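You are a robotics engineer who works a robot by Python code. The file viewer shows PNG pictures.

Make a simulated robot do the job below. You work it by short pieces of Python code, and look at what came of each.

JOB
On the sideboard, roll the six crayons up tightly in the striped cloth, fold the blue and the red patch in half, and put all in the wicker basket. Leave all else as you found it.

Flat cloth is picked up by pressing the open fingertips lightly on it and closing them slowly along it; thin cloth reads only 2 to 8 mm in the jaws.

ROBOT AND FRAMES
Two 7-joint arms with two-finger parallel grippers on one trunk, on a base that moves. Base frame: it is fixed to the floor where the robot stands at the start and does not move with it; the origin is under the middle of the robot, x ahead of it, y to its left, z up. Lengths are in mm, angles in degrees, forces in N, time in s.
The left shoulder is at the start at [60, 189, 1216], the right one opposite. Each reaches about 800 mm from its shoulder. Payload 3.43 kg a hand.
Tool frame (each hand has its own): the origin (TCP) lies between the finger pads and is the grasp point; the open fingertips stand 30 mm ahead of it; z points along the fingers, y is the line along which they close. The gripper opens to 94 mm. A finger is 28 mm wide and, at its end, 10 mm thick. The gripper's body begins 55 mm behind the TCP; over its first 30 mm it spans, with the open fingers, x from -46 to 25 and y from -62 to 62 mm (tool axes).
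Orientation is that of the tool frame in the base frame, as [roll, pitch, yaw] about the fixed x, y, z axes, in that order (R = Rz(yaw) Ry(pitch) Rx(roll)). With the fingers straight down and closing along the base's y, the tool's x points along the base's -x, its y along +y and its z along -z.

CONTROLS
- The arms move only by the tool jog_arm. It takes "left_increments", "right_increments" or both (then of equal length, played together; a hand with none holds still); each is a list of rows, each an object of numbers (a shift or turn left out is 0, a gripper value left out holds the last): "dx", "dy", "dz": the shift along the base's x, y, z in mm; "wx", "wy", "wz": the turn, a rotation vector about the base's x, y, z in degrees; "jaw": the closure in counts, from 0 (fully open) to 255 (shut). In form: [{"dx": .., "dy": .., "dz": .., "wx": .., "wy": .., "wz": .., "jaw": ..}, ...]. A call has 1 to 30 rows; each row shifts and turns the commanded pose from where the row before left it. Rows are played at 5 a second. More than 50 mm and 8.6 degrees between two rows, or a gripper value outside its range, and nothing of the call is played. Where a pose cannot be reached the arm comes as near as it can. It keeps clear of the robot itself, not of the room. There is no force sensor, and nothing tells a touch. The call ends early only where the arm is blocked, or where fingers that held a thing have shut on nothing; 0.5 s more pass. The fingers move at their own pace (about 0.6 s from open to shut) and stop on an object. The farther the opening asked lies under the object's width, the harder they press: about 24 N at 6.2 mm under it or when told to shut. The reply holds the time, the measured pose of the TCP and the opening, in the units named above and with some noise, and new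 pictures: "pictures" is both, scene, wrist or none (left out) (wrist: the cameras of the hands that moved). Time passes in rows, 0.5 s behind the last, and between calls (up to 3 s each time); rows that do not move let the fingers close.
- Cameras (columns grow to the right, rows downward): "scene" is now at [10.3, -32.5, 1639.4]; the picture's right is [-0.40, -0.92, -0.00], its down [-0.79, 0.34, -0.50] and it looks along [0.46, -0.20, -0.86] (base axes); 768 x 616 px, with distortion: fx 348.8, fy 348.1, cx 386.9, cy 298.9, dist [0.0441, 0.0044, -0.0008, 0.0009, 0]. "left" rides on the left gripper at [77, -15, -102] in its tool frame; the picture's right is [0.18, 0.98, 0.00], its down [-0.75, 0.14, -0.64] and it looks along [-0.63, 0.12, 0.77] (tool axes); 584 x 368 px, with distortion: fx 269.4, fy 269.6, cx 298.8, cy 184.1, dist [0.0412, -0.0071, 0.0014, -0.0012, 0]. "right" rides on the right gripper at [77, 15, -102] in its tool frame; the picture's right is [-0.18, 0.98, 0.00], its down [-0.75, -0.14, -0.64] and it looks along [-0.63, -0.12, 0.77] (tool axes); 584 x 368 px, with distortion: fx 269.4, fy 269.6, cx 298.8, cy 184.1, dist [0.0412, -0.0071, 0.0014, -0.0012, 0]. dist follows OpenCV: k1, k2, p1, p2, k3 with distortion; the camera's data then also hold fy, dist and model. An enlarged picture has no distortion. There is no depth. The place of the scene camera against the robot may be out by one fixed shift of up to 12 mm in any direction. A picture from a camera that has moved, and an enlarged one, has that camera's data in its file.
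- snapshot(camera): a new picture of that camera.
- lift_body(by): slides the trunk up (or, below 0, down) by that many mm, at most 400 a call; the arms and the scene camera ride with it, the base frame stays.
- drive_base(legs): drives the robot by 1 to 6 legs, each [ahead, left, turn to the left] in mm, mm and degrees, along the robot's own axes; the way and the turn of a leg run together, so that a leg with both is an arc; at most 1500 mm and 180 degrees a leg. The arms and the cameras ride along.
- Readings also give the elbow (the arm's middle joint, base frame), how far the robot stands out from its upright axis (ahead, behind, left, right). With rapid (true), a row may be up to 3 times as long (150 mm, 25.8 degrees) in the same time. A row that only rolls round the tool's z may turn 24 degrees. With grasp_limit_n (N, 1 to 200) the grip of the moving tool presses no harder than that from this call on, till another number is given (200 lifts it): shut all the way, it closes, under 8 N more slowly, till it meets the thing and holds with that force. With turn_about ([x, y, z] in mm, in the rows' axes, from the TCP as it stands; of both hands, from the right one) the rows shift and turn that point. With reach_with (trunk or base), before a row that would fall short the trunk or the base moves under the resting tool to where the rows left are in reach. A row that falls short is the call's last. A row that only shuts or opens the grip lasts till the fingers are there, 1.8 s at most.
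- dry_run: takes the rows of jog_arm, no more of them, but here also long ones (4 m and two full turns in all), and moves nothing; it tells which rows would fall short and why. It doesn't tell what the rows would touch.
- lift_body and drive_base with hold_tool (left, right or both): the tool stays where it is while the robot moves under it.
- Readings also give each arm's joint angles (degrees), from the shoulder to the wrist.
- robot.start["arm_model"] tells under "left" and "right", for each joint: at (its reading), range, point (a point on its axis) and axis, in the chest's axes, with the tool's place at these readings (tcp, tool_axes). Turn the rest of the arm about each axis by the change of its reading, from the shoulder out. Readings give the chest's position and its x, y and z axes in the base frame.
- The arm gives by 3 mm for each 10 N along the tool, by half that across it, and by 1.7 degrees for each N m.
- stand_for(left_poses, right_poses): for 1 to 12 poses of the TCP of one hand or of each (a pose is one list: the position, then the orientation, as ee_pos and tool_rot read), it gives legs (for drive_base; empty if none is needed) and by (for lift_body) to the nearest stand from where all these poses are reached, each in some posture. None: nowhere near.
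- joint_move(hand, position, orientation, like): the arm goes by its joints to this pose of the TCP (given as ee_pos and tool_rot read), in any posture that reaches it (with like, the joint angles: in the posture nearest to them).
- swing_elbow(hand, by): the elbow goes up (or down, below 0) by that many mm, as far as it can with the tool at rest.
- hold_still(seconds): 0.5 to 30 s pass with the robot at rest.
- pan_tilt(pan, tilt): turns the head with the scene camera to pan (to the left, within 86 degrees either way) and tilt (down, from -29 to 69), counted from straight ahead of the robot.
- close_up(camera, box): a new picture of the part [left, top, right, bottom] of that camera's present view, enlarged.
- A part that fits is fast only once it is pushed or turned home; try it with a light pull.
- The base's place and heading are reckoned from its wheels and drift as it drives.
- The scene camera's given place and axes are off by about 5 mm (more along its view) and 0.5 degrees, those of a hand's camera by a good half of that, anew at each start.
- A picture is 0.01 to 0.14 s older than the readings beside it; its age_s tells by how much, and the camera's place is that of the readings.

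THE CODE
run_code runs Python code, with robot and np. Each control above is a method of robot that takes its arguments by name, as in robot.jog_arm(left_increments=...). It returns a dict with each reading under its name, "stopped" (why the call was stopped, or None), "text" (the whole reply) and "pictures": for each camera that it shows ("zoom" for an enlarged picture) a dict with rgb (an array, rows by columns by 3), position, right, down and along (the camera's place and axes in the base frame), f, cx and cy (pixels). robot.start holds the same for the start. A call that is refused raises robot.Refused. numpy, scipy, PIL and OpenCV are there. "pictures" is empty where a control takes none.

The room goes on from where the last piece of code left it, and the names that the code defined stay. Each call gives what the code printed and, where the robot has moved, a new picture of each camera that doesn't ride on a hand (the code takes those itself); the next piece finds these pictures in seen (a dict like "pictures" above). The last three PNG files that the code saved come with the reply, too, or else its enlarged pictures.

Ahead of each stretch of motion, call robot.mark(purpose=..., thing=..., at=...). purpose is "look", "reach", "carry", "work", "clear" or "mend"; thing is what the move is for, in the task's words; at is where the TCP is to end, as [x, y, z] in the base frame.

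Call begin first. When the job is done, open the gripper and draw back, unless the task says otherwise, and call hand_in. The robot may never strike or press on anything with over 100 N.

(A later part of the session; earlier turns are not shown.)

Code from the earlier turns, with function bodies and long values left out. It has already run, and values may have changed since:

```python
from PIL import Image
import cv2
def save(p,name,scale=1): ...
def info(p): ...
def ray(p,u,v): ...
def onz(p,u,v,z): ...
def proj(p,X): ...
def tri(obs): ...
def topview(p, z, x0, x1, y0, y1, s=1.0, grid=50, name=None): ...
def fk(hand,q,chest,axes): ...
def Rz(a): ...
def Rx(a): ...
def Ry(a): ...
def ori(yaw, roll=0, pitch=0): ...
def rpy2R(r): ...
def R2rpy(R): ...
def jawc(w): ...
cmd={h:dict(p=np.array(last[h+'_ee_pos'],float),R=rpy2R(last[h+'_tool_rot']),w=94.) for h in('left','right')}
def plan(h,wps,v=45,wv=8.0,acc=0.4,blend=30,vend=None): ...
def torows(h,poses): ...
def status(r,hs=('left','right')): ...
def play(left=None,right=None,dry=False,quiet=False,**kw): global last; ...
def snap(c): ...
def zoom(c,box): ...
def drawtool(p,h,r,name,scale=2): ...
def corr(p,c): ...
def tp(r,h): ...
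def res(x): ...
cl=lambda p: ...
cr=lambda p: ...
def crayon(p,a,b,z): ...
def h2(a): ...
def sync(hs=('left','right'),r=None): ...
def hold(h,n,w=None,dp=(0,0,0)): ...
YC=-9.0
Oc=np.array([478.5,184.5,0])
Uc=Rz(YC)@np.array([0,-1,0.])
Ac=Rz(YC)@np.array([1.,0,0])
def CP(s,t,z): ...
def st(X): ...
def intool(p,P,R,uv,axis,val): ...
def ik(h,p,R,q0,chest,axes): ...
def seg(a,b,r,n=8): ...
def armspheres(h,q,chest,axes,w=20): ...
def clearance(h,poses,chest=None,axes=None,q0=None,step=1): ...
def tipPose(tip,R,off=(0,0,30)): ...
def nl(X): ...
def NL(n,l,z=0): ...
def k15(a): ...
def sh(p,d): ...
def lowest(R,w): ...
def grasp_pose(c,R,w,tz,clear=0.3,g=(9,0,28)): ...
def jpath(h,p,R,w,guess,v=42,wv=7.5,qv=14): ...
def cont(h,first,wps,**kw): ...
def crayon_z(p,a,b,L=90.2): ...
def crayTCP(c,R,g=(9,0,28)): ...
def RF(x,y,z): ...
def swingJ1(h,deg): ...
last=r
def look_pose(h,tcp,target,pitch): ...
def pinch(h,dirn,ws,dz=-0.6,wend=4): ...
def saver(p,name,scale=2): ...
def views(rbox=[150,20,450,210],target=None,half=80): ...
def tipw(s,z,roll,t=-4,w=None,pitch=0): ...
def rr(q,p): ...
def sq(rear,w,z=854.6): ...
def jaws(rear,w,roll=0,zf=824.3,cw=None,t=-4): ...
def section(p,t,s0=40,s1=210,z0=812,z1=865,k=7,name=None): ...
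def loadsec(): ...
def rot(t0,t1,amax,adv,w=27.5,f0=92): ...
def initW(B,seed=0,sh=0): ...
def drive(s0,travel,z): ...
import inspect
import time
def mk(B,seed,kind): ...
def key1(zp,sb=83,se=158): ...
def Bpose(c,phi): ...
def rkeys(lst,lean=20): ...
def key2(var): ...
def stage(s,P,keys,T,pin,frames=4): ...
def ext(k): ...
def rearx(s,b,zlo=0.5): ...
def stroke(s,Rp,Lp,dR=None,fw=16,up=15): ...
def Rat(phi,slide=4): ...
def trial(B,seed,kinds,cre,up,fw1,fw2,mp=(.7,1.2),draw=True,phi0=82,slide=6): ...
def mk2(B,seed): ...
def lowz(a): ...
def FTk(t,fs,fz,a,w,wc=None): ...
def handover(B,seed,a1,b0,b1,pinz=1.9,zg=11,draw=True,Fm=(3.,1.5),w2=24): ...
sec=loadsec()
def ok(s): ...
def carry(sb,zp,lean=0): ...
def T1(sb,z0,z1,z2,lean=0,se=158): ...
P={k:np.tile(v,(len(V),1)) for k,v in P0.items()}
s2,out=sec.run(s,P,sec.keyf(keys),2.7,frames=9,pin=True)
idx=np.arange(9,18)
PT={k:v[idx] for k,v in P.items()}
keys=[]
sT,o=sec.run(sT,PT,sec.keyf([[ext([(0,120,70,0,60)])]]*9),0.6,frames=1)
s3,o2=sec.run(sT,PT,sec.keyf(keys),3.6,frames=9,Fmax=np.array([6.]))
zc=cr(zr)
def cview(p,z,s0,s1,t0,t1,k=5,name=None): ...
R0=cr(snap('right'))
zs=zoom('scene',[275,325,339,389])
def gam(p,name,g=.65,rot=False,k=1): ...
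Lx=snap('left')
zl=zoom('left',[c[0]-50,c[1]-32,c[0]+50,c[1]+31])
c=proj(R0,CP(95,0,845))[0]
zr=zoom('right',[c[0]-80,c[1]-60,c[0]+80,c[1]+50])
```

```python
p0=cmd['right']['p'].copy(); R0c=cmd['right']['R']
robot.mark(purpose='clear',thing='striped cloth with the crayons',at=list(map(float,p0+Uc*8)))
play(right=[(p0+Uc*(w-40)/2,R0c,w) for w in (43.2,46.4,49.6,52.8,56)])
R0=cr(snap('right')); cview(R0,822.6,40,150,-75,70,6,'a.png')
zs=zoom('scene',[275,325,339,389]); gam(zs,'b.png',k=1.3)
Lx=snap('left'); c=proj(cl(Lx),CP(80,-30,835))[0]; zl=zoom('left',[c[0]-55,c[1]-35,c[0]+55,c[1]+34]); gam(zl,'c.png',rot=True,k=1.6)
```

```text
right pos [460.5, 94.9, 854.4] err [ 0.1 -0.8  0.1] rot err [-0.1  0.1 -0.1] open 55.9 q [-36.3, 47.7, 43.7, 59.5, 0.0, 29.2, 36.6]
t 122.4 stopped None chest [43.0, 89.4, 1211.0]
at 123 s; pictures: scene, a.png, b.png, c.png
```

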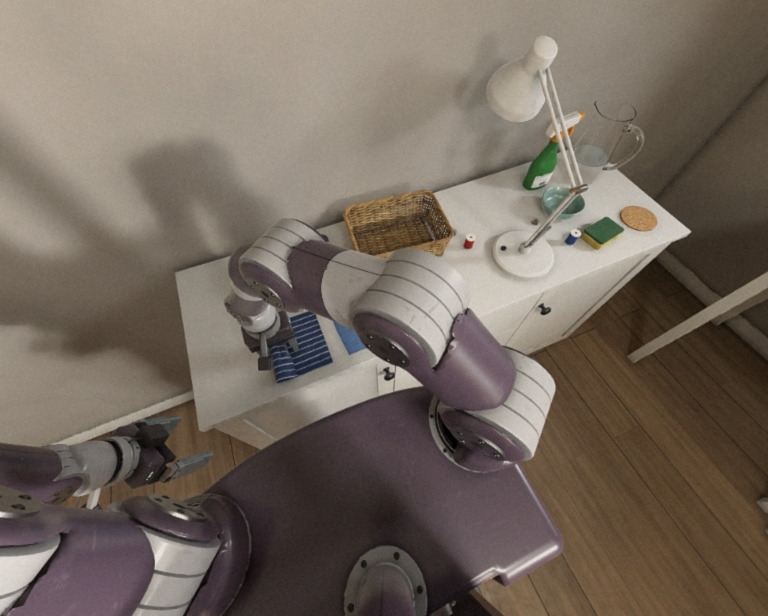

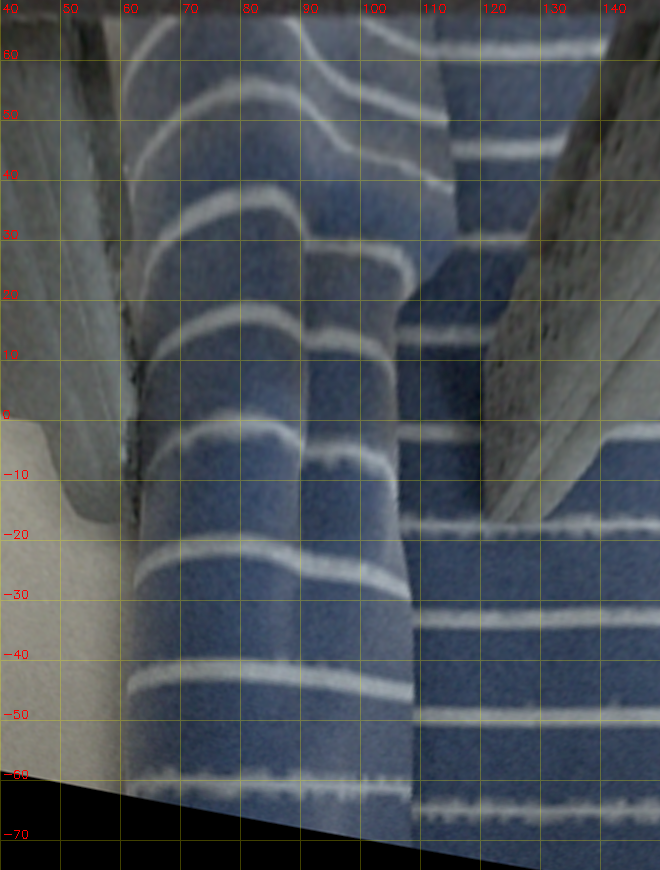

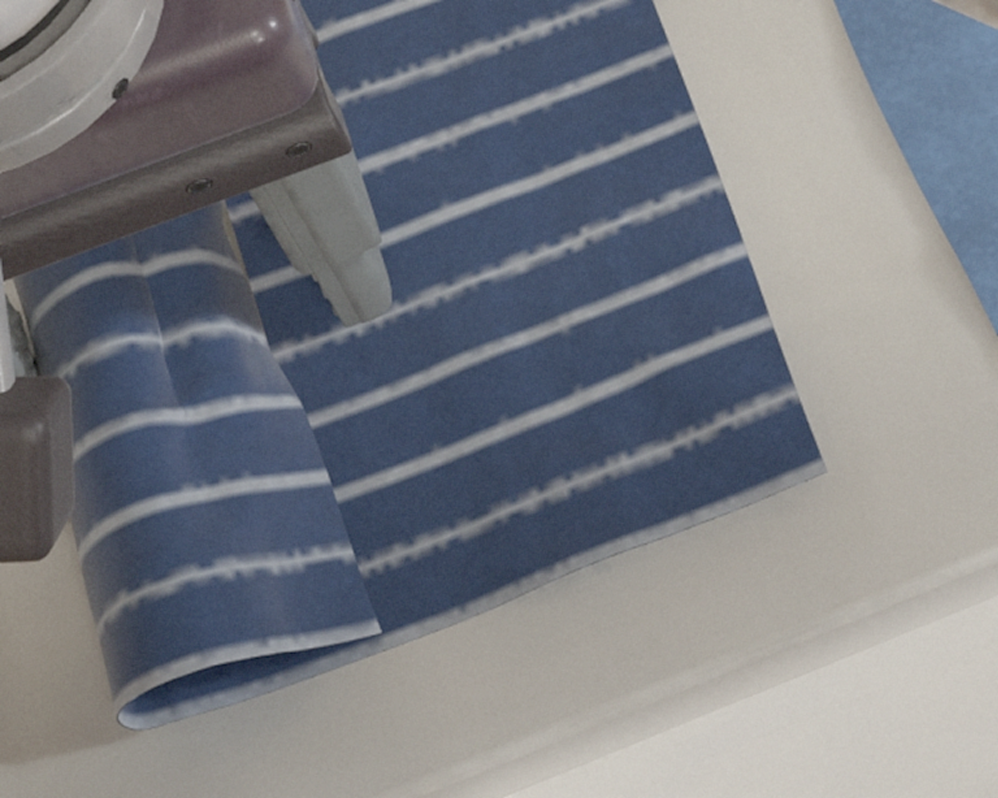

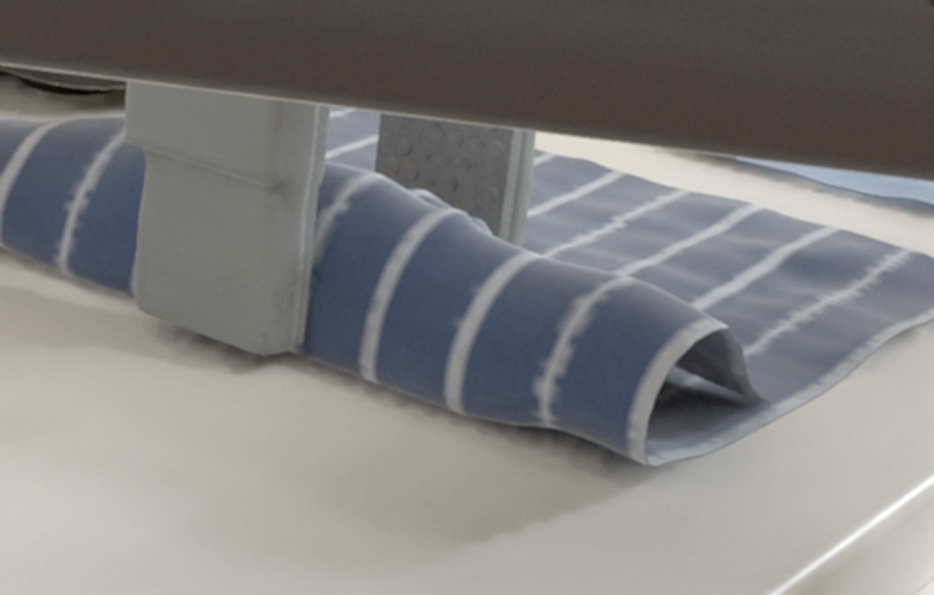

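```python
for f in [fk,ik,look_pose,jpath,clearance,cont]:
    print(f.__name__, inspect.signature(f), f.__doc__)
print([ (j['range']) for j in robot.start['arm_model']['left']['joints']] if 'joints' in robot.start['arm_model']['left'] else robot.start['arm_model']['left'])
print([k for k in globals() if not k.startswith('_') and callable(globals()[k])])
```

```text
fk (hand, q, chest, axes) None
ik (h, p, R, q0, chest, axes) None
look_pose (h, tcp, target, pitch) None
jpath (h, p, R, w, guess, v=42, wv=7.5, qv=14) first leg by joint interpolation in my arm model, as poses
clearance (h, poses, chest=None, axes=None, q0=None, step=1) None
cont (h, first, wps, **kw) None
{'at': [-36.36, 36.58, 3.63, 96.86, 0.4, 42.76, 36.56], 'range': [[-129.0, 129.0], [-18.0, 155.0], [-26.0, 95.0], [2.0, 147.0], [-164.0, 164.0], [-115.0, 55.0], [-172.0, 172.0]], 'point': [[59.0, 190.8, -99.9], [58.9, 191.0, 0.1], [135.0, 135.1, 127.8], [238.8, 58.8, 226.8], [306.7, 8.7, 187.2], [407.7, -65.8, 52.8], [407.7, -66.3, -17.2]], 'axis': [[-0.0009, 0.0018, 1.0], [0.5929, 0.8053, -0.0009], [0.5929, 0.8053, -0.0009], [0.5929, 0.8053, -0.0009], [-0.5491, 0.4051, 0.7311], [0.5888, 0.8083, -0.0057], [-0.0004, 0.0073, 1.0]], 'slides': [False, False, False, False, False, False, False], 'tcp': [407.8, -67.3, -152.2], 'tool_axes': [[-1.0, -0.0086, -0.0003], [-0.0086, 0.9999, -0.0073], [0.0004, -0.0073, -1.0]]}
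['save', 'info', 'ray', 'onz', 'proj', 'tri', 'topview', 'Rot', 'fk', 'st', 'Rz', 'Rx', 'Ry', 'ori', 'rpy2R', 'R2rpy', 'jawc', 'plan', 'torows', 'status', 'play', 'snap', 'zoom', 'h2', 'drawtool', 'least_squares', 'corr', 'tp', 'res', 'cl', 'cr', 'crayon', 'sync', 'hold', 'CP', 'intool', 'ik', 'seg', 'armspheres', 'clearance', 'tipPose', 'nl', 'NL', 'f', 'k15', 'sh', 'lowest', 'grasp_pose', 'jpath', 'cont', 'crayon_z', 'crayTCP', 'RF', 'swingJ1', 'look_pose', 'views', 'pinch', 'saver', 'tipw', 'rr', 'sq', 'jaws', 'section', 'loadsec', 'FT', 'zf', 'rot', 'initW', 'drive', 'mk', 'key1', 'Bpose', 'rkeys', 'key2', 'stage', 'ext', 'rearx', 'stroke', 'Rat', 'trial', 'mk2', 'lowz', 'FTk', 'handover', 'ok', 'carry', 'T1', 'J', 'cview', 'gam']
at 123 s; pictures: none, as the robot has not moved
```

```python
chest=np.array(last['chest position']); axes=np.array(last['chest axes']); qL=np.array(last['left_joint angles'])
r=fk('left',qL,chest,axes); print([np.round(np.array(x),1) for x in r][:2], len(r))
rng=np.array(robot.start['arm_model']['left']['range'])
Tt=CP(95,-60,831)
camp=np.array([77,-15,-102.]); cR=np.array([0.18,0.98,0]); cD=np.array([-0.75,0.14,-0.64]); cA=np.array([-0.63,0.12,0.77])
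def ev(q):
    r=fk('left',q,chest,axes); p,R=r[0],r[1]; c=p+R@camp; d=R.T@(Tt-c); u=269.4*(d@cR)/(d@cA)+298.8; v=269.6*(d@cD)/(d@cA)+184.1
    return p,R,c,u,v,d
Lx=snap('left'); save(Lx,'a.png'); print(ev(qL)[3:5])
```

```text
[array([[ 130.4,  268.8, 1110.8],
       [ 130.5,  269.1, 1210.8],
       [ 156.7,  288.9, 1366.2],
       [ 286.8,  385.1, 1351.2],
       [ 317.9,  407.8, 1266.3],
       [ 324.6,  412.4, 1082.6],
       [ 334.4,  384.2, 1019.3]]), array([353.2, 329.7, 897.2])] 3
Traceback (most recent call last):
  File "code96", line 9, in <module>
    Lx=snap('left'); save(Lx,'a.png'); print(ev(qL)[3:5])
                                             ~~^^^^
  File "code96", line 7, in ev
    r=fk('left',q,chest,axes); p,R=r[0],r[1]; c=p+R@camp; d=R.T@(Tt-c); u=269.4*(d@cR)/(d@cA)+298.8; v=269.6*(d@cD)/(d@cA)+184.1
                                                            ~~~^^~~~~~
ValueError: matmul: Input operand 1 has a mismatch in its core dimension 0, with gufunc signature (n?,k),(k,m?)->(n?,m?) (size 7 is different from 3)
at 123 s; pictures: a.png
```

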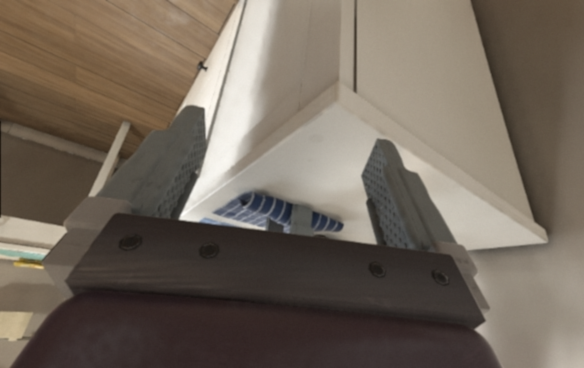

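```python
from scipy.optimize import minimize
def ev(q):
    J_,p,R=fk('left',q,chest,axes); c=p+R@camp; d=R.T@(Tt-c); den=max(d@cA,1e-3); u=269.4*(d@cR)/den+298.8; v=269.6*(d@cD)/den+184.1
    return J_,p,R,c,u,v
hp=np.array([[0,sy*60,30] for sy in(-1,1)]+[[x,y,z] for x in(-46,25) for y in(-70,70) for z in(-55,-100)]+[[95,-15,-102],[77,-15,-85]],float)
def cost(q,show=False):
    J_,p,R,c,u,v=ev(q); d=st(c)-st(Tt); dist=np.linalg.norm(d); ang=np.degrees(np.arccos(-d[1]/dist))
    pen=max(0,v-195)+max(0,25-v)+max(0,abs(u-287)-50-max(0,(95-v))*6)*.5
    pts=np.array([st(p+R@h) for h in hp]); 
    # clear of the sideboard (front edge t=-100) and of the right hand's room (t>-125)
    pen+=np.maximum(0,pts[:,1]+135).sum()
    pen+=max(0,850-c[2])
    # keep off the trunk
    for k,rad in((3,190),(4,200),(5,215),(6,215)): 
        dd=np.linalg.norm((J_[k]-chest)[:2]); pen+=max(0,rad-dd)
    pen+=max(0,190-np.linalg.norm((c-chest)[:2]))
    pen+=np.maximum(0,rng[:,0]+5-q).sum()*3+np.maximum(0,q-rng[:,1]+5).sum()*3
    if show: print(np.round(q),'ang',round(ang),'dist',round(dist),'cam',np.round(st(c)),'uv',round(u),round(v),'tcp',np.round(p),'rpy',np.round(R2rpy(R)),'pen',round(pen,1),'move',round(np.abs(q-qL).max()))
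    return ang+pen+dist*.02+.03*np.linalg.norm(q-qL)
rs=np.random.RandomState(0); res_=[]
t0=time.time()
for i in range(10):
    q0=np.clip(qL+rs.normal(0,35,7)*(i>0),rng[:,0]+6,rng[:,1]-6)
    r=minimize(cost,q0,method='Powell',options=dict(maxfev=2500,xtol=.3,ftol=1e-3)); r=minimize(cost,r.x,method='Nelder-Mead',options=dict(maxfev=1500)); res_.append((r.fun,r.x))
    if time.time()-t0>80: break
for f_,q in sorted(res_,key=lambda x:x[0]): cost(q,True)
```

```text
[  58.   50.   84.   80.   94.   50. -167.] ang 21 dist 288 cam [  -7. -329.  852.] uv 259 195 tcp [265. 184. 821.] rpy [-129.   28. -174.] pen 0.0 move 38
[  87.   58.   73.   87.   72.   34. -167.] ang 21 dist 331 cam [ -22. -369.  850.] uv 251 191 tcp [230. 208. 819.] rpy [-128.   27. -172.] pen 0.0 move 46
[ 112.   50.   80.   85.   47.   22. -162.] ang 20 dist 366 cam [ -28. -404.  850.] uv 245 194 tcp [198. 225. 818.] rpy [-135.   31. -174.] pen 0.0 move 66
[ 108.   26.   90.   97.   46.   20. -167.] ang 23 dist 374 cam [ -28. -405.  905.] uv 298 195 tcp [189. 211. 871.] rpy [-142.   32.  173.] pen 0.0 move 62
[ 124.   21.   90.   97.   36.   21. -155.] ang 22 dist 386 cam [ -28. -417.  913.] uv 237 153 tcp [189. 246. 873.] rpy [-142.   30. -170.] pen 0.0 move 78
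[  42.   26.   89.   95.  104.   50. -167.] ang 26 dist 294 cam [  -5. -324.  911.] uv 308 195 tcp [260. 171. 872.] rpy [-136.   27.  175.] pen 0.0 move 36
[ 121.   39.   76.   98.   -9.   50. -163.] ang 23 dist 373 cam [ -28. -405.  905.] uv 593 52 tcp [140. 176. 963.] rpy [-123.   76.  163.] pen 0.0 move 77
[ 145.   82.   76.  107.  -18.  -52. -160.] ang 22 dist 252 cam [  16. -294.  882.] uv 263 195 tcp [302. 173. 845.] rpy [172.  35. 147.] pen 88.0 move 100
[-144.   57.   58.   -8.   87.   -7. -131.] ang 26 dist 834 cam [ 374. -811. 1062.] uv -179 25 tcp [-502.  -86. 1094.] rpy [112.  41. -40.] pen 137.3 move 189
[ -63.  -20.   60.   73.   25.   50. -167.] ang 80 dist 534 cam [ 348. -150. 1293.] uv -170 26 tcp [ 189. -132. 1198.] rpy [154.  -7. -44.] pen 114.6 move 109
at 123 s; pictures: none, as the robot has not moved
```

```python
qb=sorted(res_,key=lambda x:x[0])[0][1]
c2=lambda q:cost(q)+max(0,874-ev(q)[3][2])+max(0,ev(q)[5]-180)
r=minimize(c2,qb,method='Nelder-Mead',options=dict(maxfev=4000)); r=minimize(c2,r.x,method='Powell',options=dict(maxfev=3000)); qb=r.x; cost(qb,True)
J_,pV,RV,cV,u,v=ev(qb); print(np.round(J_))
sync(('left',))
pl=jpath('left',pV,RV,94,qb); print(len(pl))
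for p,R,w in pl:
    pts=np.array([st(p+R@h) for h in hp]); print(np.round(p),round(pts[:,1].max()),round(pts[:,2].min()))
play(left=pl,dry=True)
```

```text
[  63.   49.   81.   85.   92.   50. -157.] ang 22 dist 287 cam [  -5. -325.  874.] uv 241 162 tcp [272. 196. 834.] rpy [-125.   20. -164.] pen 0.0 move 37
[[ 130.  269. 1111.]
 [ 130.  269. 1211.]
 [ 200.  366. 1315.]
 [ 259.  447. 1187.]
 [ 247.  430. 1096.]
 [ 186.  345.  945.]
 [ 215.  294.  907.]]
left q1 [  63.    48.6   80.9   85.    92.1   50.  -157. ] e 0.0
13
[348. 323. 891.] -80 862
[340. 315. 884.] -87 853
[331. 306. 876.] -95 842
[322. 294. 868.] -104 831
[313. 282. 861.] -115 820
[305. 269. 854.] -126 809
[297. 256. 849.] -138 800
[290. 243. 844.] -150 792
[284. 231. 841.] -161 785
[280. 220. 838.] -172 780
[276. 210. 836.] -182 776
[274. 202. 835.] -186 773
[272. 196. 834.] -189 772
13 rows; every row is in reach
at 123 s; pictures: scene
```

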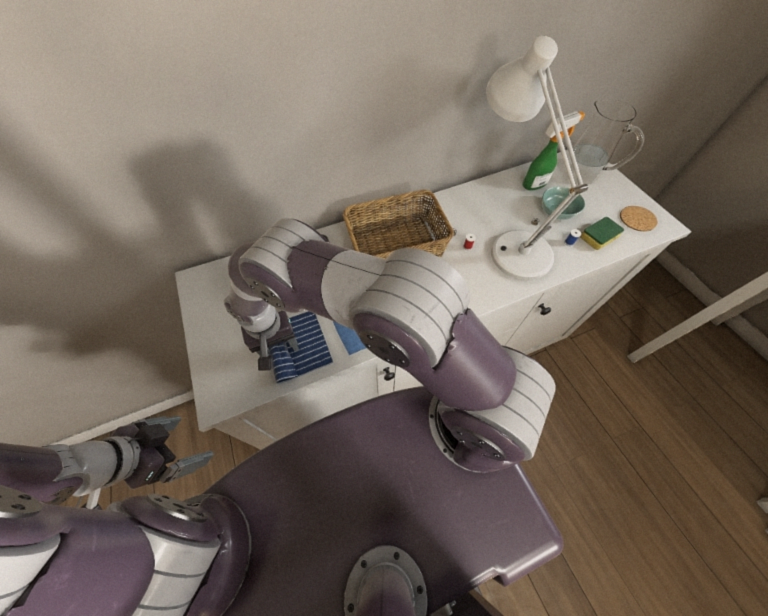

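```python
robot.mark(purpose='look',thing='crayons inside the striped cloth',at=list(map(float,pV)))
play(left=pl)
def endview(s=90,half=42,name='a.png',z=833,t=-55,k=1.8,g=.6):
    Lx=snap('left'); L_=cl(Lx); X=CP(s,t,z); c=proj(L_,X)[0]
    zl=zoom('left',[c[0]-half,c[1]-half*.63,c[0]+half,c[1]+half*.63]); Z=cl(zl)
    # turn the picture so that up is up
    a=proj(Z,X)[0]; b=proj(Z,X+[0,0,10])[0]; d=b-a; ang=np.degrees(np.arctan2(d[0],-d[1]))
    im=(255*(zl['rgb']/255.)**g).astype(np.uint8); M=cv2.getRotationMatrix2D((float(a[0]),float(a[1])),ang,k); M[:,2]+=np.array([550,330])-a
    im=cv2.warpAffine(im,M,(1100,620),flags=cv2.INTER_CUBIC); Image.fromarray(im).save(name); return Z
Z=endview(); save(snap('left'),'b.png')
```

```text
left pos [272.6, 196.1, 834.3] err [ 0.6 -0.2  0.6] rot err [-0.2 -0.1 -0.3] open 93.6 q [63.4, 43.5, 87.3, 80.4, 88.3, 49.8, -152.3]
t 125.9 stopped None chest [42.8, 89.7, 1209.8]
at 126 s; pictures: scene, a.png, b.png
```

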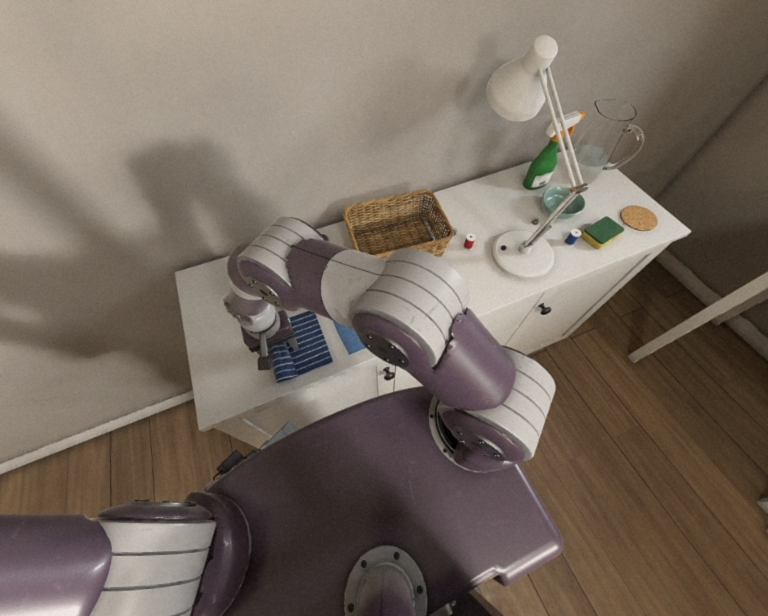

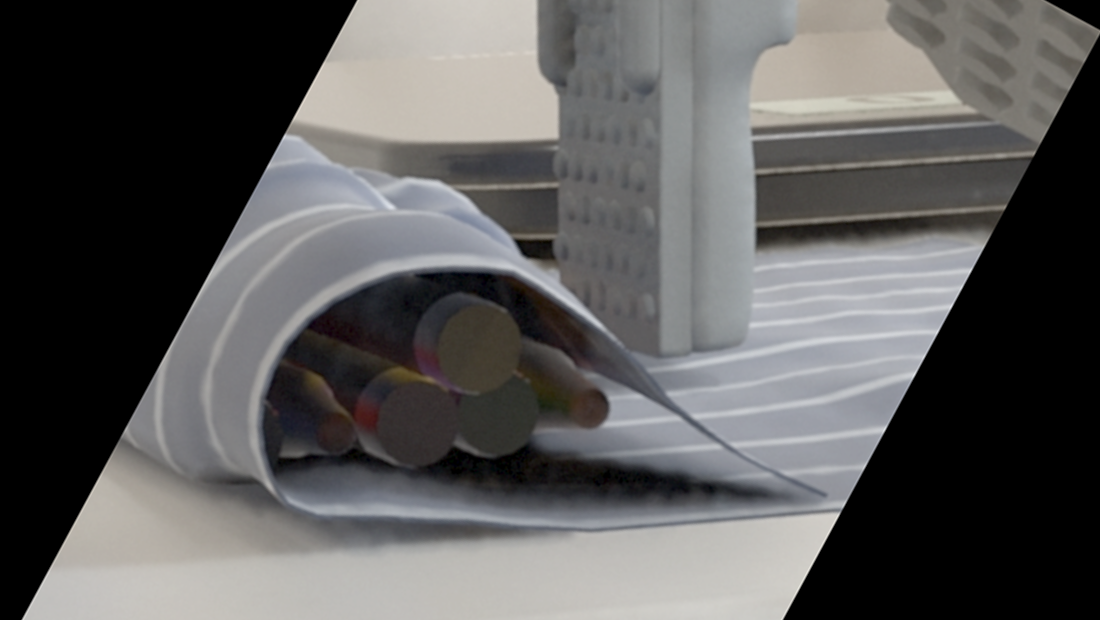

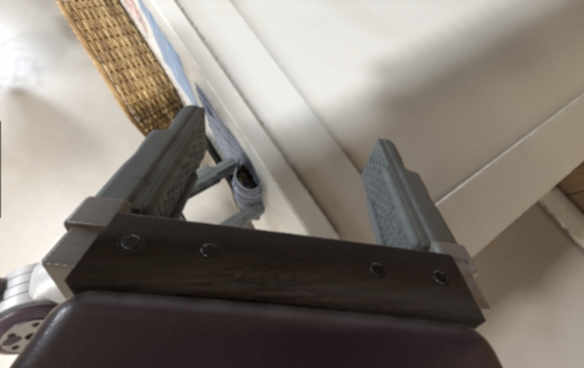

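```python
def endsec(t=-49,s0=45,s1=135,z0=812,z1=860,k=12,name='a.png',g=.5,half=None):
    L_=cl(snap('left')); cs=proj(L_,np.array([CP(s,t,z) for s in(s0,s1) for z in(z0,z1)])); c=(cs.max(0)+cs.min(0))/2; h=np.ptp(cs,axis=0)/2+2; hw=max(h[0],h[1]/.63)
    Z=cl(zoom('left',[max(0,c[0]-hw),max(0,c[1]-hw*.63),min(584,c[0]+hw),min(368,c[1]+hw*.63)])); Z=dict(Z); Z['rgb']=(255*(Z['rgb']/255.)**g).astype(np.uint8)
    for k_ in('right','down','along'): Z[k_]=np.array(Z[k_])
    return section(Z,t,s0,s1,z0,z1,k,name)
endsec(-49); endsec(-80,name='b.png'); endsec(-18,s0=45,s1=145,name='c.png',k=11);
```

```text
at 126 s; pictures: a.png, b.png, c.png
```

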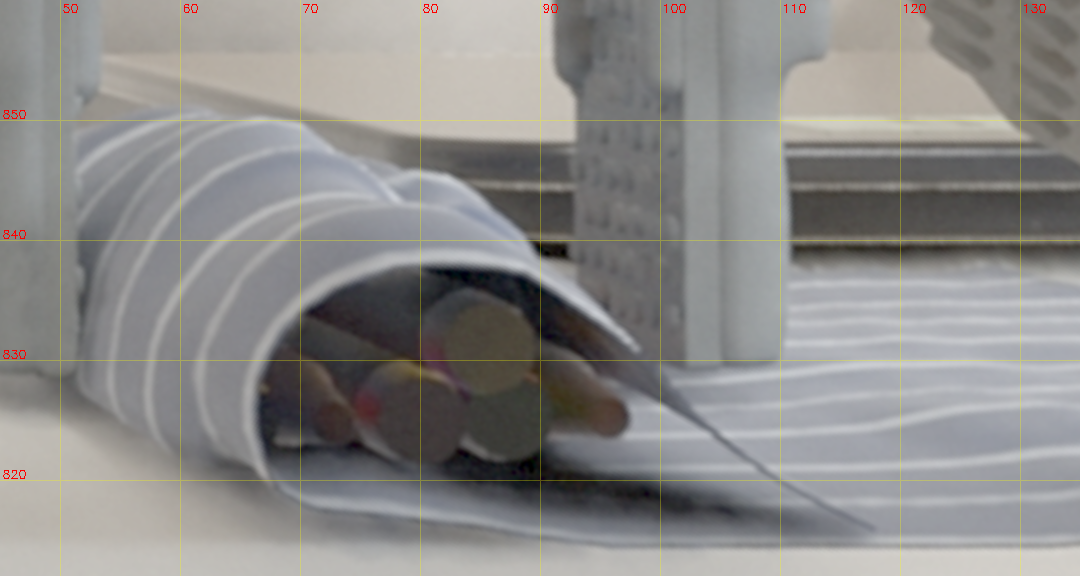

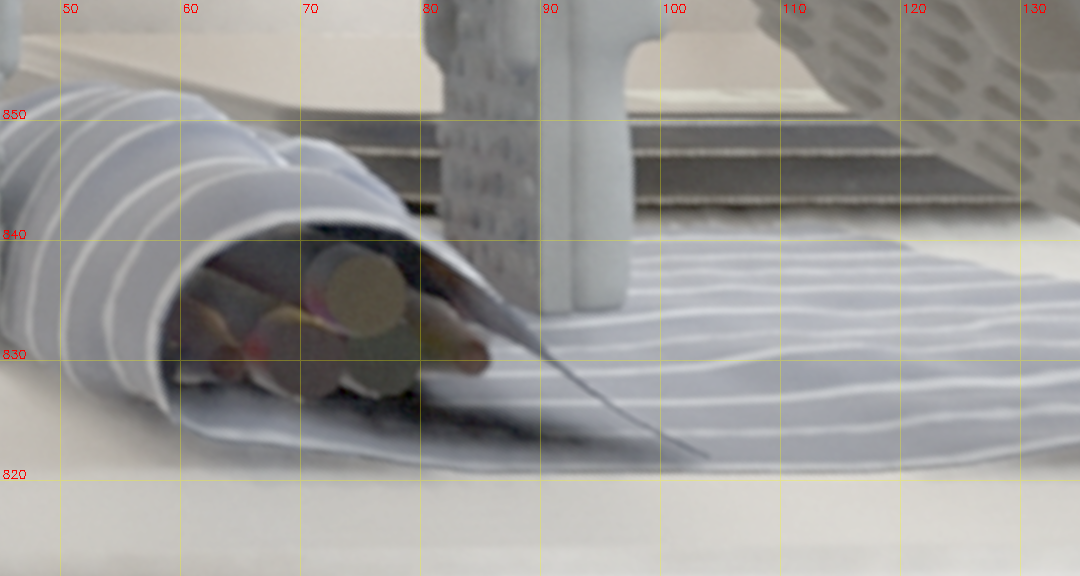

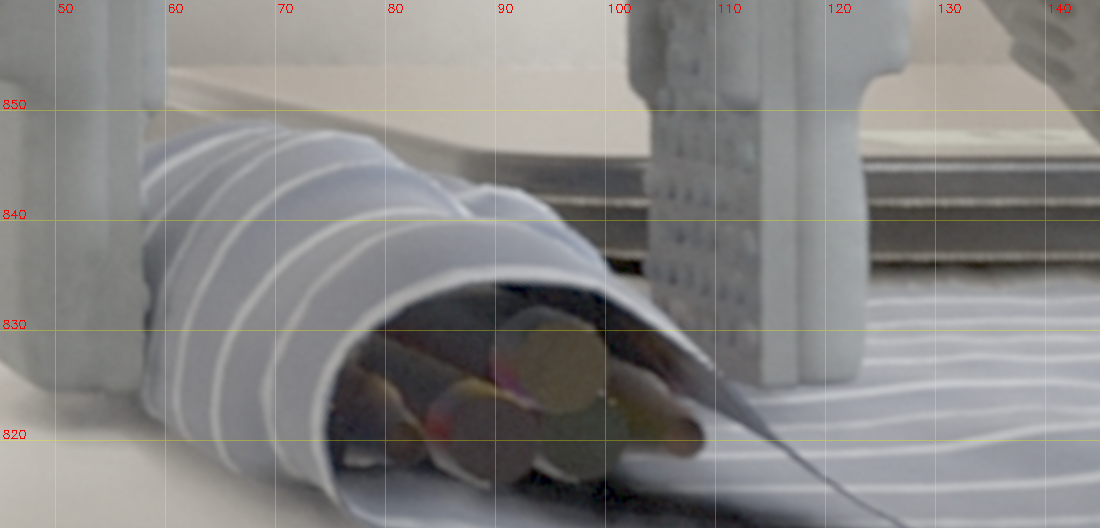

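```python
def mk3(B,seed):
    s=mk(B,seed,[1]); r=np.random.RandomState(seed)
    for b in range(B):
        X=[63.7+1j]
        for a in [92,42,-32,-62]: X.append(X[-1]+16.5*np.exp(1j*np.radians(a)))
        s['X'][b,:5]=np.array(X[::-1]); s['X'][b,5:]-=1
        s['C'][b]=np.array([68.8+8.02*i+6j for i in range(5)]+[88.85+12.95j])+r.normal(0,.01,6)
    s['X']+=1; s['C']+=0.8
    d=np.diff(s['X'],axis=1); a=np.angle(d[:,1:]/d[:,:-1]); s['rest']=a*r.uniform(0,.35,(B,1)); return s
def T1b(sb,z0,dz=0,fw=0,lean=0,se=158):
    k=carry(sb,z0,lean); k[-1]=(k[-1][0],sb+fw)+k[-1][2:]
    return [ext(k+[(1.55,sb+(se-sb)*.45,z0,lean,4.2),(1.95,sb+(se-sb)*.85,z0+dz,lean,4.2),(2.1,se+3,z0+dz-2,lean*.5,4.2),(2.35,168,5,0,4.2)])]
V=[(78,12.7,0,0),(82,12.7,0,0),(86,12.7,0,0),(82,13.5,0,0),(82,12.7,0,8),(82,13.5,-1,8),(88,14.7,0,0,-15),(90,12.7,0,6)]
n=10;B=n*len(V); P0=sec.params(n,12); P0['kb']=np.random.RandomState(0).uniform(.12,.35,(n,1)); P0['roll']*=1.5; P={k:np.tile(v,(len(V),1)) for k,v in P0.items()}; s0=mk3(n,12); s={k:np.tile(v,(len(V),1)) for k,v in s0.items()}
keys=[T1b(*v) for v in V for b in range(n)]
t0=time.time(); s2,out=sec.run(s,P,sec.keyf(keys),2.7,frames=9,pin=True); print(time.time()-t0)
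sc=ok(s2)
print(np.round(P0['ks'].T,1),np.round(P0['kb'].T,2))
for i,v in enumerate(V): sl=slice(i*n,i*n+n); print(v,sc['ok'][sl].astype(int),np.round(sc['per'][sl]),np.round(sc['under'][sl]))
sec.draw(out,range(40,50),'a.png',s0=50,s1=180,k=1.45)
```

```text
25.213016986846924
[[4.7 0.4 0.6 0.6 1.1 3.5 1.8 5.5 1.  4.2]] [[0.2 0.3 0.3 0.2 0.2 0.3 0.2 0.3 0.3 0.2]]
(78, 12.7, 0, 0) [0 0 0 0 0 0 0 0 0 0] [132. 139. 119. 127. 120.  98. 145.  66. 133. 121.] [  0.   0.   0.   0.   0.  27.   0. 126.   0.   0.]
(82, 12.7, 0, 0) [0 0 1 0 0 0 0 0 0 0] [134. 138. 140.  89. 124.  92. 139.  66. 133. 109.] [  0.   0.   5.   0.   0.   0.   0. 120.   0.   0.]
(86, 12.7, 0, 0) [0 0 0 0 0 0 0 0 0 0] [124. 139. 143.  91. 130. 148.  98.  66. 133. 167.] [  0.   0.   1.   0.   0.   0.  25. 120.   0.  16.]
(82, 13.5, 0, 0) [0 0 0 0 0 0 0 0 0 0] [135. 120. 147.  90. 139.  91. 138.  66. 139. 117.] [  0.   0.   0.   0.   0.   0.   0. 120.   0.   0.]
(82, 12.7, 0, 8) [0 0 1 0 0 0 0 0 0 0] [121. 136. 139.  89. 127.  99. 124.  66. 130. 165.] [  0.   0.   5.   0.   0.  25.   0. 126.   0.  17.]
(82, 13.5, -1, 8) [0 0 1 0 0 0 0 0 1 0] [159. 141. 140. 101.  99.  83.  83.  66. 136. 166.] [  0.   0.   5.  24.   0.   0.   0. 121.   3.  18.]
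(88, 14.7, 0, 0, -15) [0 0 0 0 0 0 0 0 0 0] [131. 117. 100. 101. 128. 148.  82.  66. 113.  91.] [  0.   0.   0.  18.   0.   0.   0. 111.   0.   0.]
(90, 12.7, 0, 6) [0 0 0 0 0 0 0 0 0 0] [114.  84. 112.  94. 135. 148.  80.  66. 130.  94.] [ 5.  0.  0.  0.  0.  0.  0. 83.  0.  0.]
at 126 s; pictures: a.png
```

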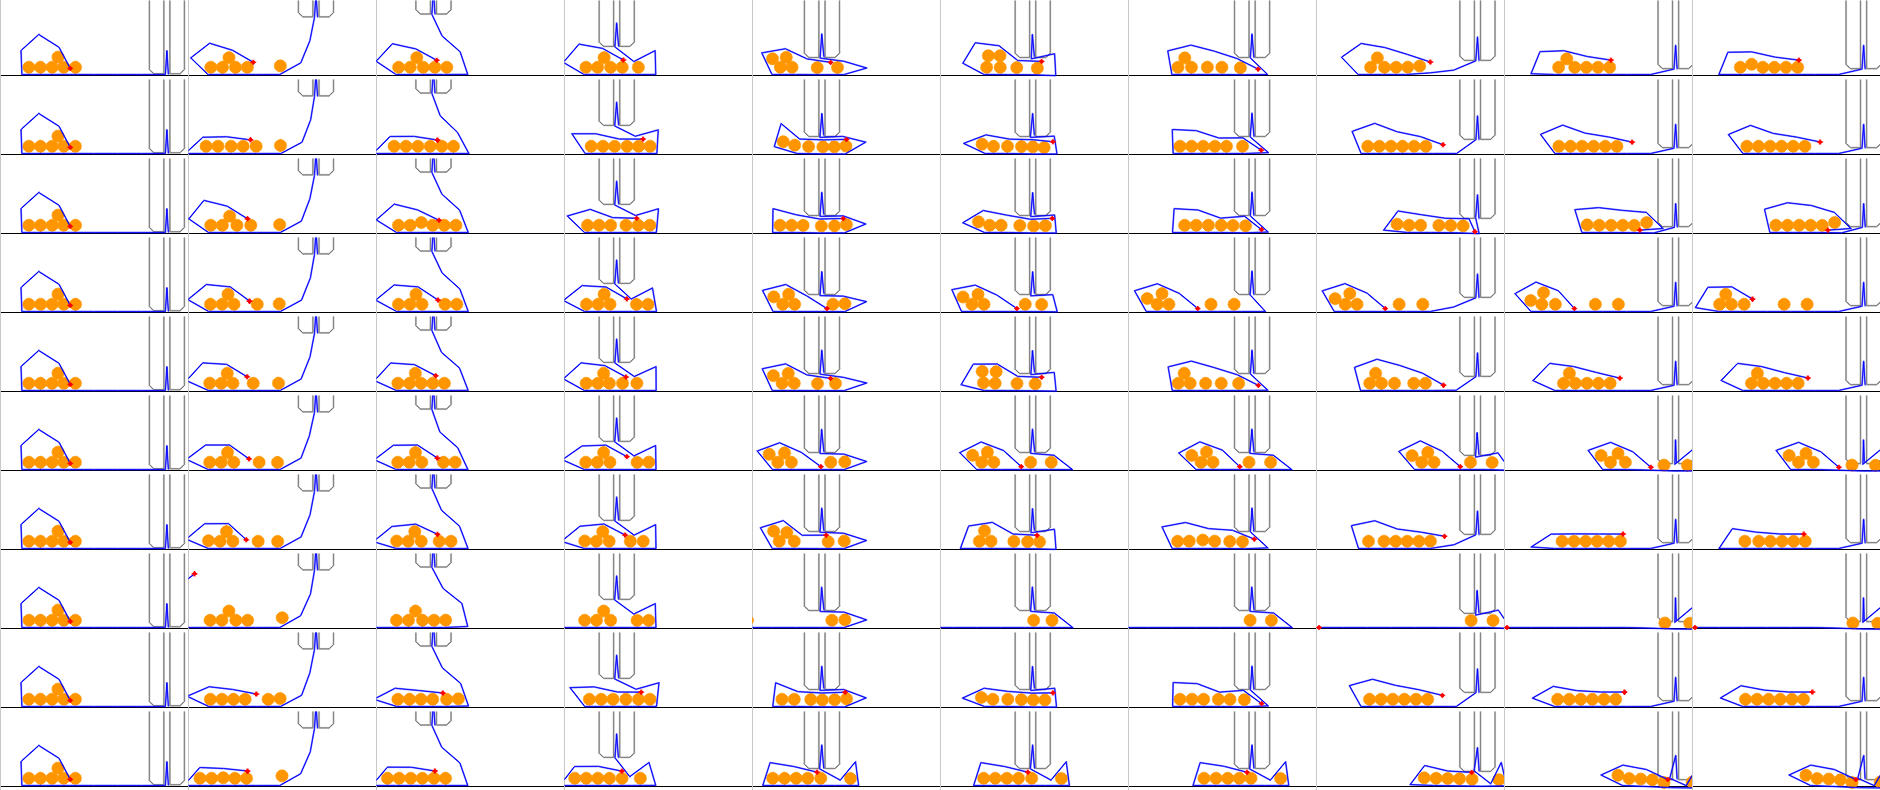

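```python
def mk3(B,seed):
    s=mk(B,seed,[1]); r=np.random.RandomState(seed)
    for b in range(B):
        X=[64.7+1j]
        for a in [90,22,-14,-46]: X.append(X[-1]+16.5*np.exp(1j*np.radians(a)))
        s['X'][b,:5]=np.array(X[::-1])
        s['C'][b]=np.array([69.7+8.0*i+6j for i in range(5)]+[89.7+12.93j])+r.normal(0,.005,6)
    d=np.diff(s['X'],axis=1); a=np.angle(d[:,1:]/d[:,:-1]); s['rest']=a*r.uniform(0.1,.45,(B,1)); return s
def carry2(sb,zt=30):
    c=114.; ks=[(0,164.75,1.5,0,4.2)]
    for i,a in enumerate(np.radians([20,45,70,95,118])): ks.append((0.12*(i+1),c+48*np.cos(a),2+47*np.sin(a),0,4.2))
    return ks+[(0.78,sb,zt,0,4.2)]
def T1c(sb,fw,z0,dz=0,se=158):
    s_=sb+fw
    return [ext(carry2(sb)+[(1.15,s_,z0,0,4.2),(1.6,s_+(se-s_)*.45,z0,0,4.2),(2.0,s_+(se-s_)*.85,z0+dz,0,4.2),(2.15,se+3,z0+dz-2,0,4.2),(2.4,168,5,0,4.2)])]
V=[(76,0,12.7),(76,6,12.7),(76,12,12.7),(76,6,13.5),(76,6,12.7,-1.2),(80,4,12.7),(80,10,12.7),(72,10,12.7)]
n=10;B=n*len(V); P0=sec.params(n,12); P0['kb']=np.random.RandomState(0).uniform(.12,.3,(n,1)); P0['roll']=P0['roll']*2+.03; P={k:np.tile(v,(len(V),1)) for k,v in P0.items()}; s0=mk3(n,12); print(np.round(s0['X'][0,:5],1)); s={k:np.tile(v,(len(V),1)) for k,v in s0.items()}
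keys=[T1c(*v) for v in V for b in range(n)]
t0=time.time(); s2,out=sec.run(s,P,sec.keyf(keys),2.7,frames=9,pin=True); print(time.time()-t0)
sc=ok(s2)
print(np.round(P0['ks'].T,1),np.round(P0['kb'].T,2))
for i,v in enumerate(V): sl=slice(i*n,i*n+n); print(v,sc['ok'][sl].astype(int),np.round(sc['per'][sl]),np.round(sc['under'][sl]))
sec.draw(out,range(10,20),'a.png',s0=50,s1=180,k=1.45)
```

```text
[107.5 +7.8j  96. +19.7j  80. +23.7j  64.7+17.5j  64.7 +1.j ]
25.442138195037842
[[4.7 0.4 0.6 0.6 1.1 3.5 1.8 5.5 1.  4.2]] [[0.2 0.2 0.2 0.2 0.2 0.2 0.2 0.3 0.3 0.2]]
(76, 0, 12.7) [1 1 1 1 1 1 1 0 1 1] [131. 125. 119. 109. 114. 129. 118.  66. 123. 119.] [18. 25. 19. 23. 22. 19. 13.  0. 20. 12.]
(76, 6, 12.7) [1 1 1 1 1 1 1 0 1 1] [125. 127. 113. 127. 117. 128. 120. 121. 127. 120.] [18. 23. 13. 22. 15. 19. 16.  0. 21. 17.]
(76, 12, 12.7) [1 1 0 1 1 1 1 0 1 1] [125. 128. 118. 128. 116. 127. 119. 120. 128. 119.] [19. 20.  0. 22. 17. 19. 10.  0. 20. 11.]
(76, 6, 13.5) [1 1 1 1 1 1 1 0 1 1] [127. 127. 112. 129. 114. 126. 120. 122. 127. 121.] [19. 21. 18. 20. 23. 19. 10.  0. 22. 16.]
(76, 6, 12.7, -1.2) [1 1 1 1 1 1 1 0 1 1] [125. 127. 113. 125. 117. 127. 125. 120. 127. 120.] [19. 23. 10. 24. 19. 20. 20.  0. 22. 10.]
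(80, 4, 12.7) [1 1 1 1 1 1 1 1 1 1] [127. 128. 127. 129. 126. 127. 119. 111. 127. 125.] [19. 20. 21. 21. 20. 20. 15. 21. 20. 18.]
(80, 10, 12.7) [0 1 1 0 1 1 0 1 1 1] [125. 127. 127. 124. 127. 116. 125. 131. 127. 123.] [ 0. 21. 21.  0. 20. 13.  0. 17. 20. 20.]
(72, 10, 12.7) [0 1 1 1 1 0 1 0 1 0] [ 72. 121. 112. 113. 113.  72. 118. 114. 111. 132.] [ 0. 23. 13. 22. 22.  0. 12. 25. 20.  0.]
at 126 s; pictures: a.png
```

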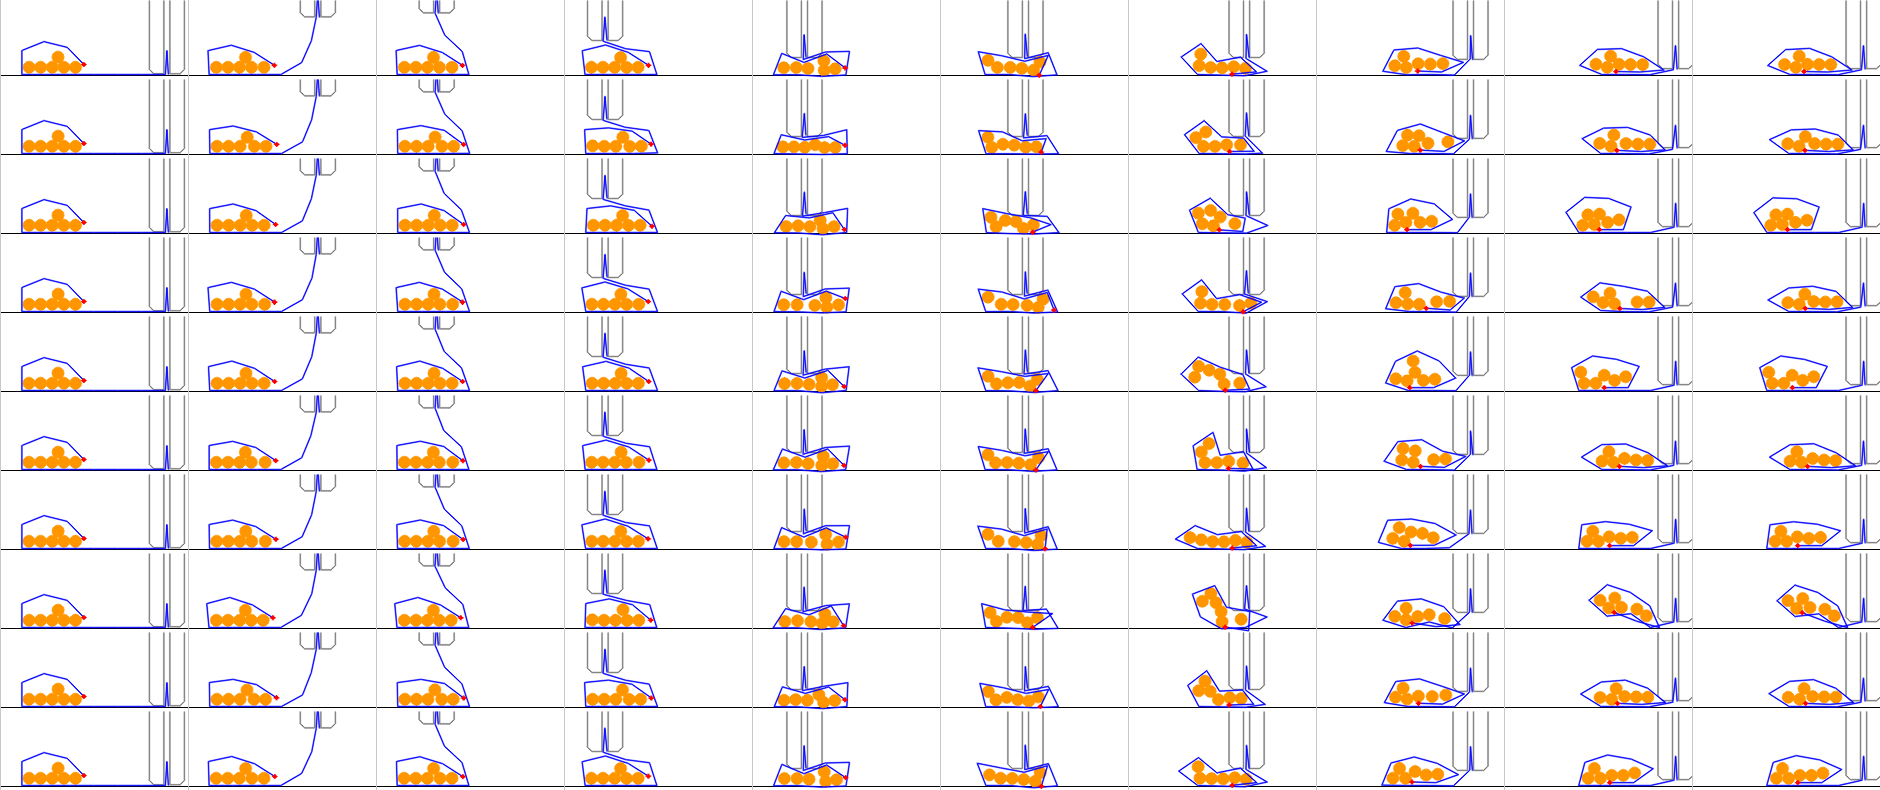

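```python
Rv=ori(YC); s_now=st(cmd['right']['p'])[0]; print(s_now)
tgt=CP(177,-4,858)
robot.mark(purpose='reach',thing='far edge of the striped cloth',at=list(map(float,CP(177,-4,851))))
pl=plan('right',[(CP(s_now+2,-4,872),Rv,56),(CP(s_now+5,-4,896),Rv,54),(CP(150,-4,896),Rv,34),(CP(177,-4,880),Rv,28),(tgt,Rv,28)],v=22,blend=8)
print(len(pl)); play(right=pl)
endsec(-49,name='a.png'); R0=cr(snap('right')); cview(R0,822.6,60,230,-75,70,5,'b.png'); endsec(-18,s0=110,s1=215,name='c.png',k=10);
```

```text
90.50000000000001
9
right pos [446.5, 10.3, 858.2] err [-0.4 -0.   0.2] rot err [-0.2  0.3 -0.5] open 29.0 q [-26.2, 39.7, 48.4, 70.3, -0.2, 22.0, 27.1]
t 128.2 stopped None chest [42.8, 89.3, 1209.8]
at 128 s; pictures: scene, a.png, b.png, c.png
```

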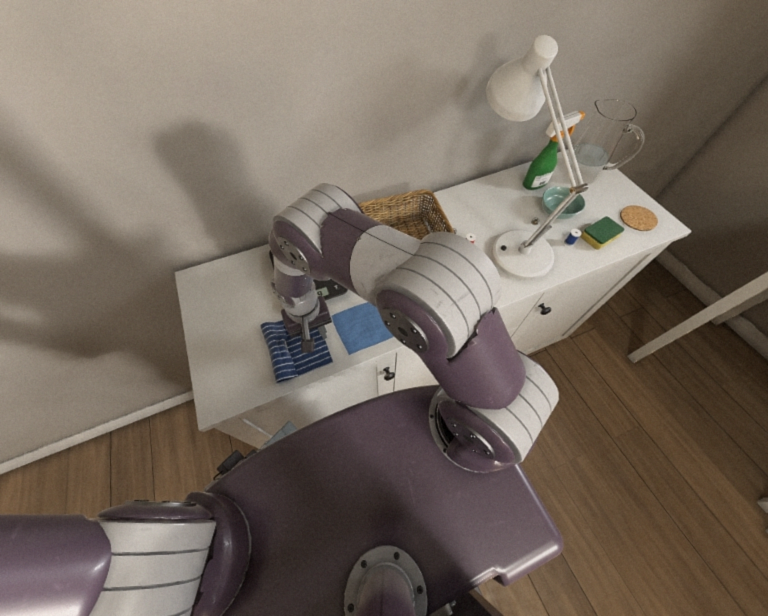

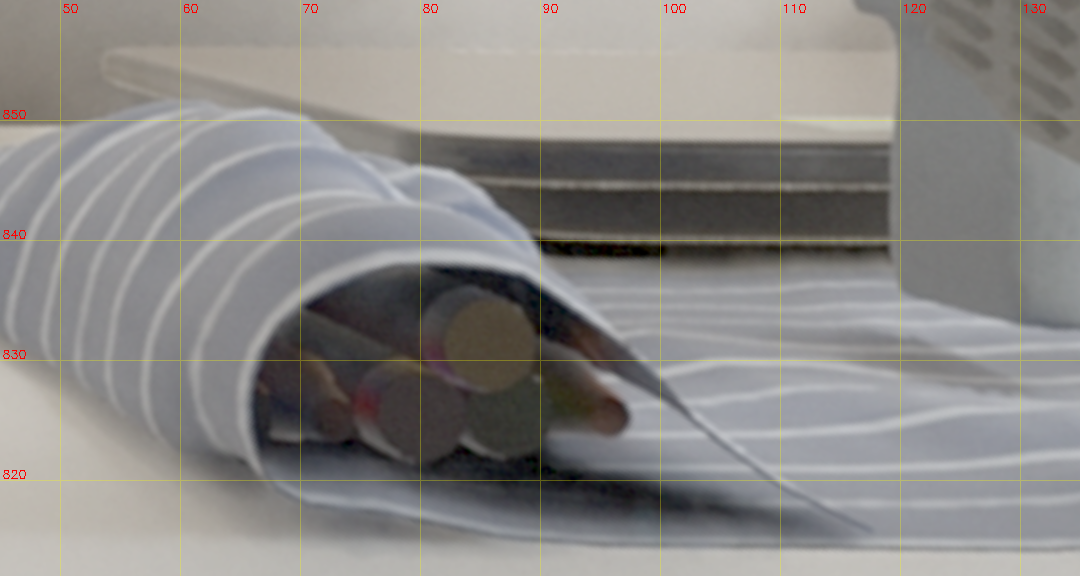

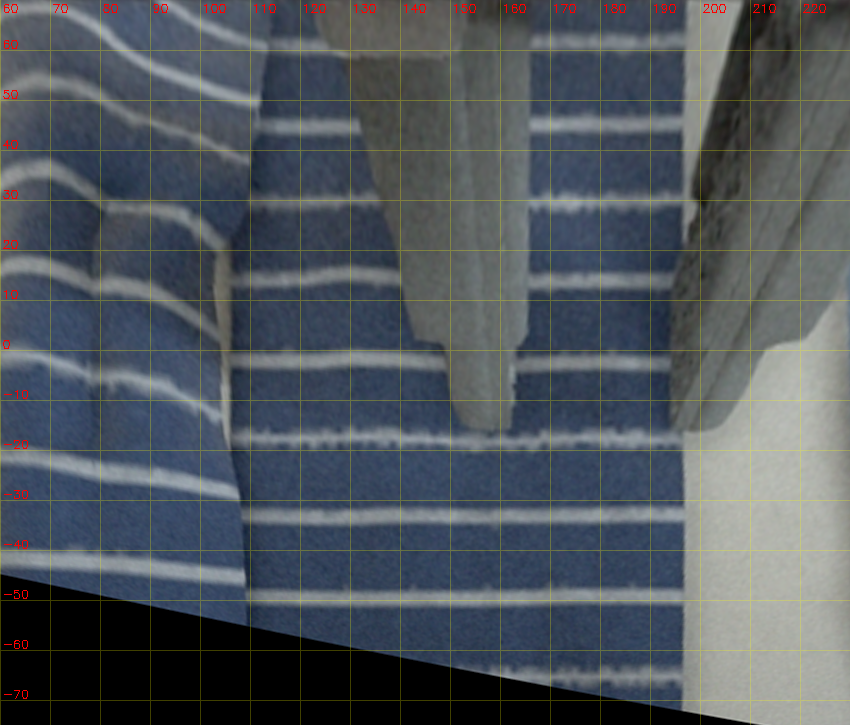

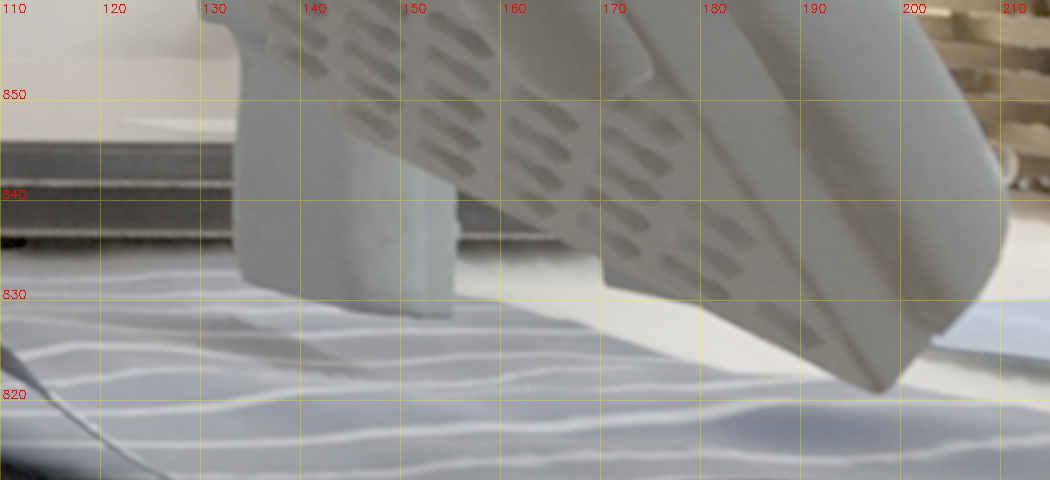

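```python
robot.mark(purpose='work',thing='far edge of the striped cloth',at=list(map(float,CP(164,-4,850.3))))
pA=CP(176,-4,850.7)
pl=[(CP(176.3,-4,853.5),Rv,28),(pA,Rv,28)]
c0=dict(cmd['right']); cmd['right']=dict(p=pA,R=Rv,w=28); pl+=pinch('right',-Uc,[24.8,21.6,18.4,15.2,12]); cmd['right']=c0
play(right=pl,grasp_limit_n=10)
print(st(last['right_ee_pos']))
endsec(-49,s0=55,s1=175,k=9,name='a.png'); R0=cr(snap('right')); cview(R0,822.6,60,230,-75,70,5,'b.png'); zs=zoom('scene',[245,305,345,395]); gam(zs,'c.png',k=1.2)
```

```text
right pos [449.3, 23.0, 851.6] err [ 0.4 -0.1  1.5] rot err [-0.1  0.1 -0.2] open 7.0 q [-27.9, 41.8, 47.6, 68.4, -0.1, 22.1, 28.3]
t 130.4 stopped None chest [42.7, 89.3, 1209.8]
[164.1  -3.6 851.6]
at 130 s; pictures: scene, a.png, b.png, c.png
```

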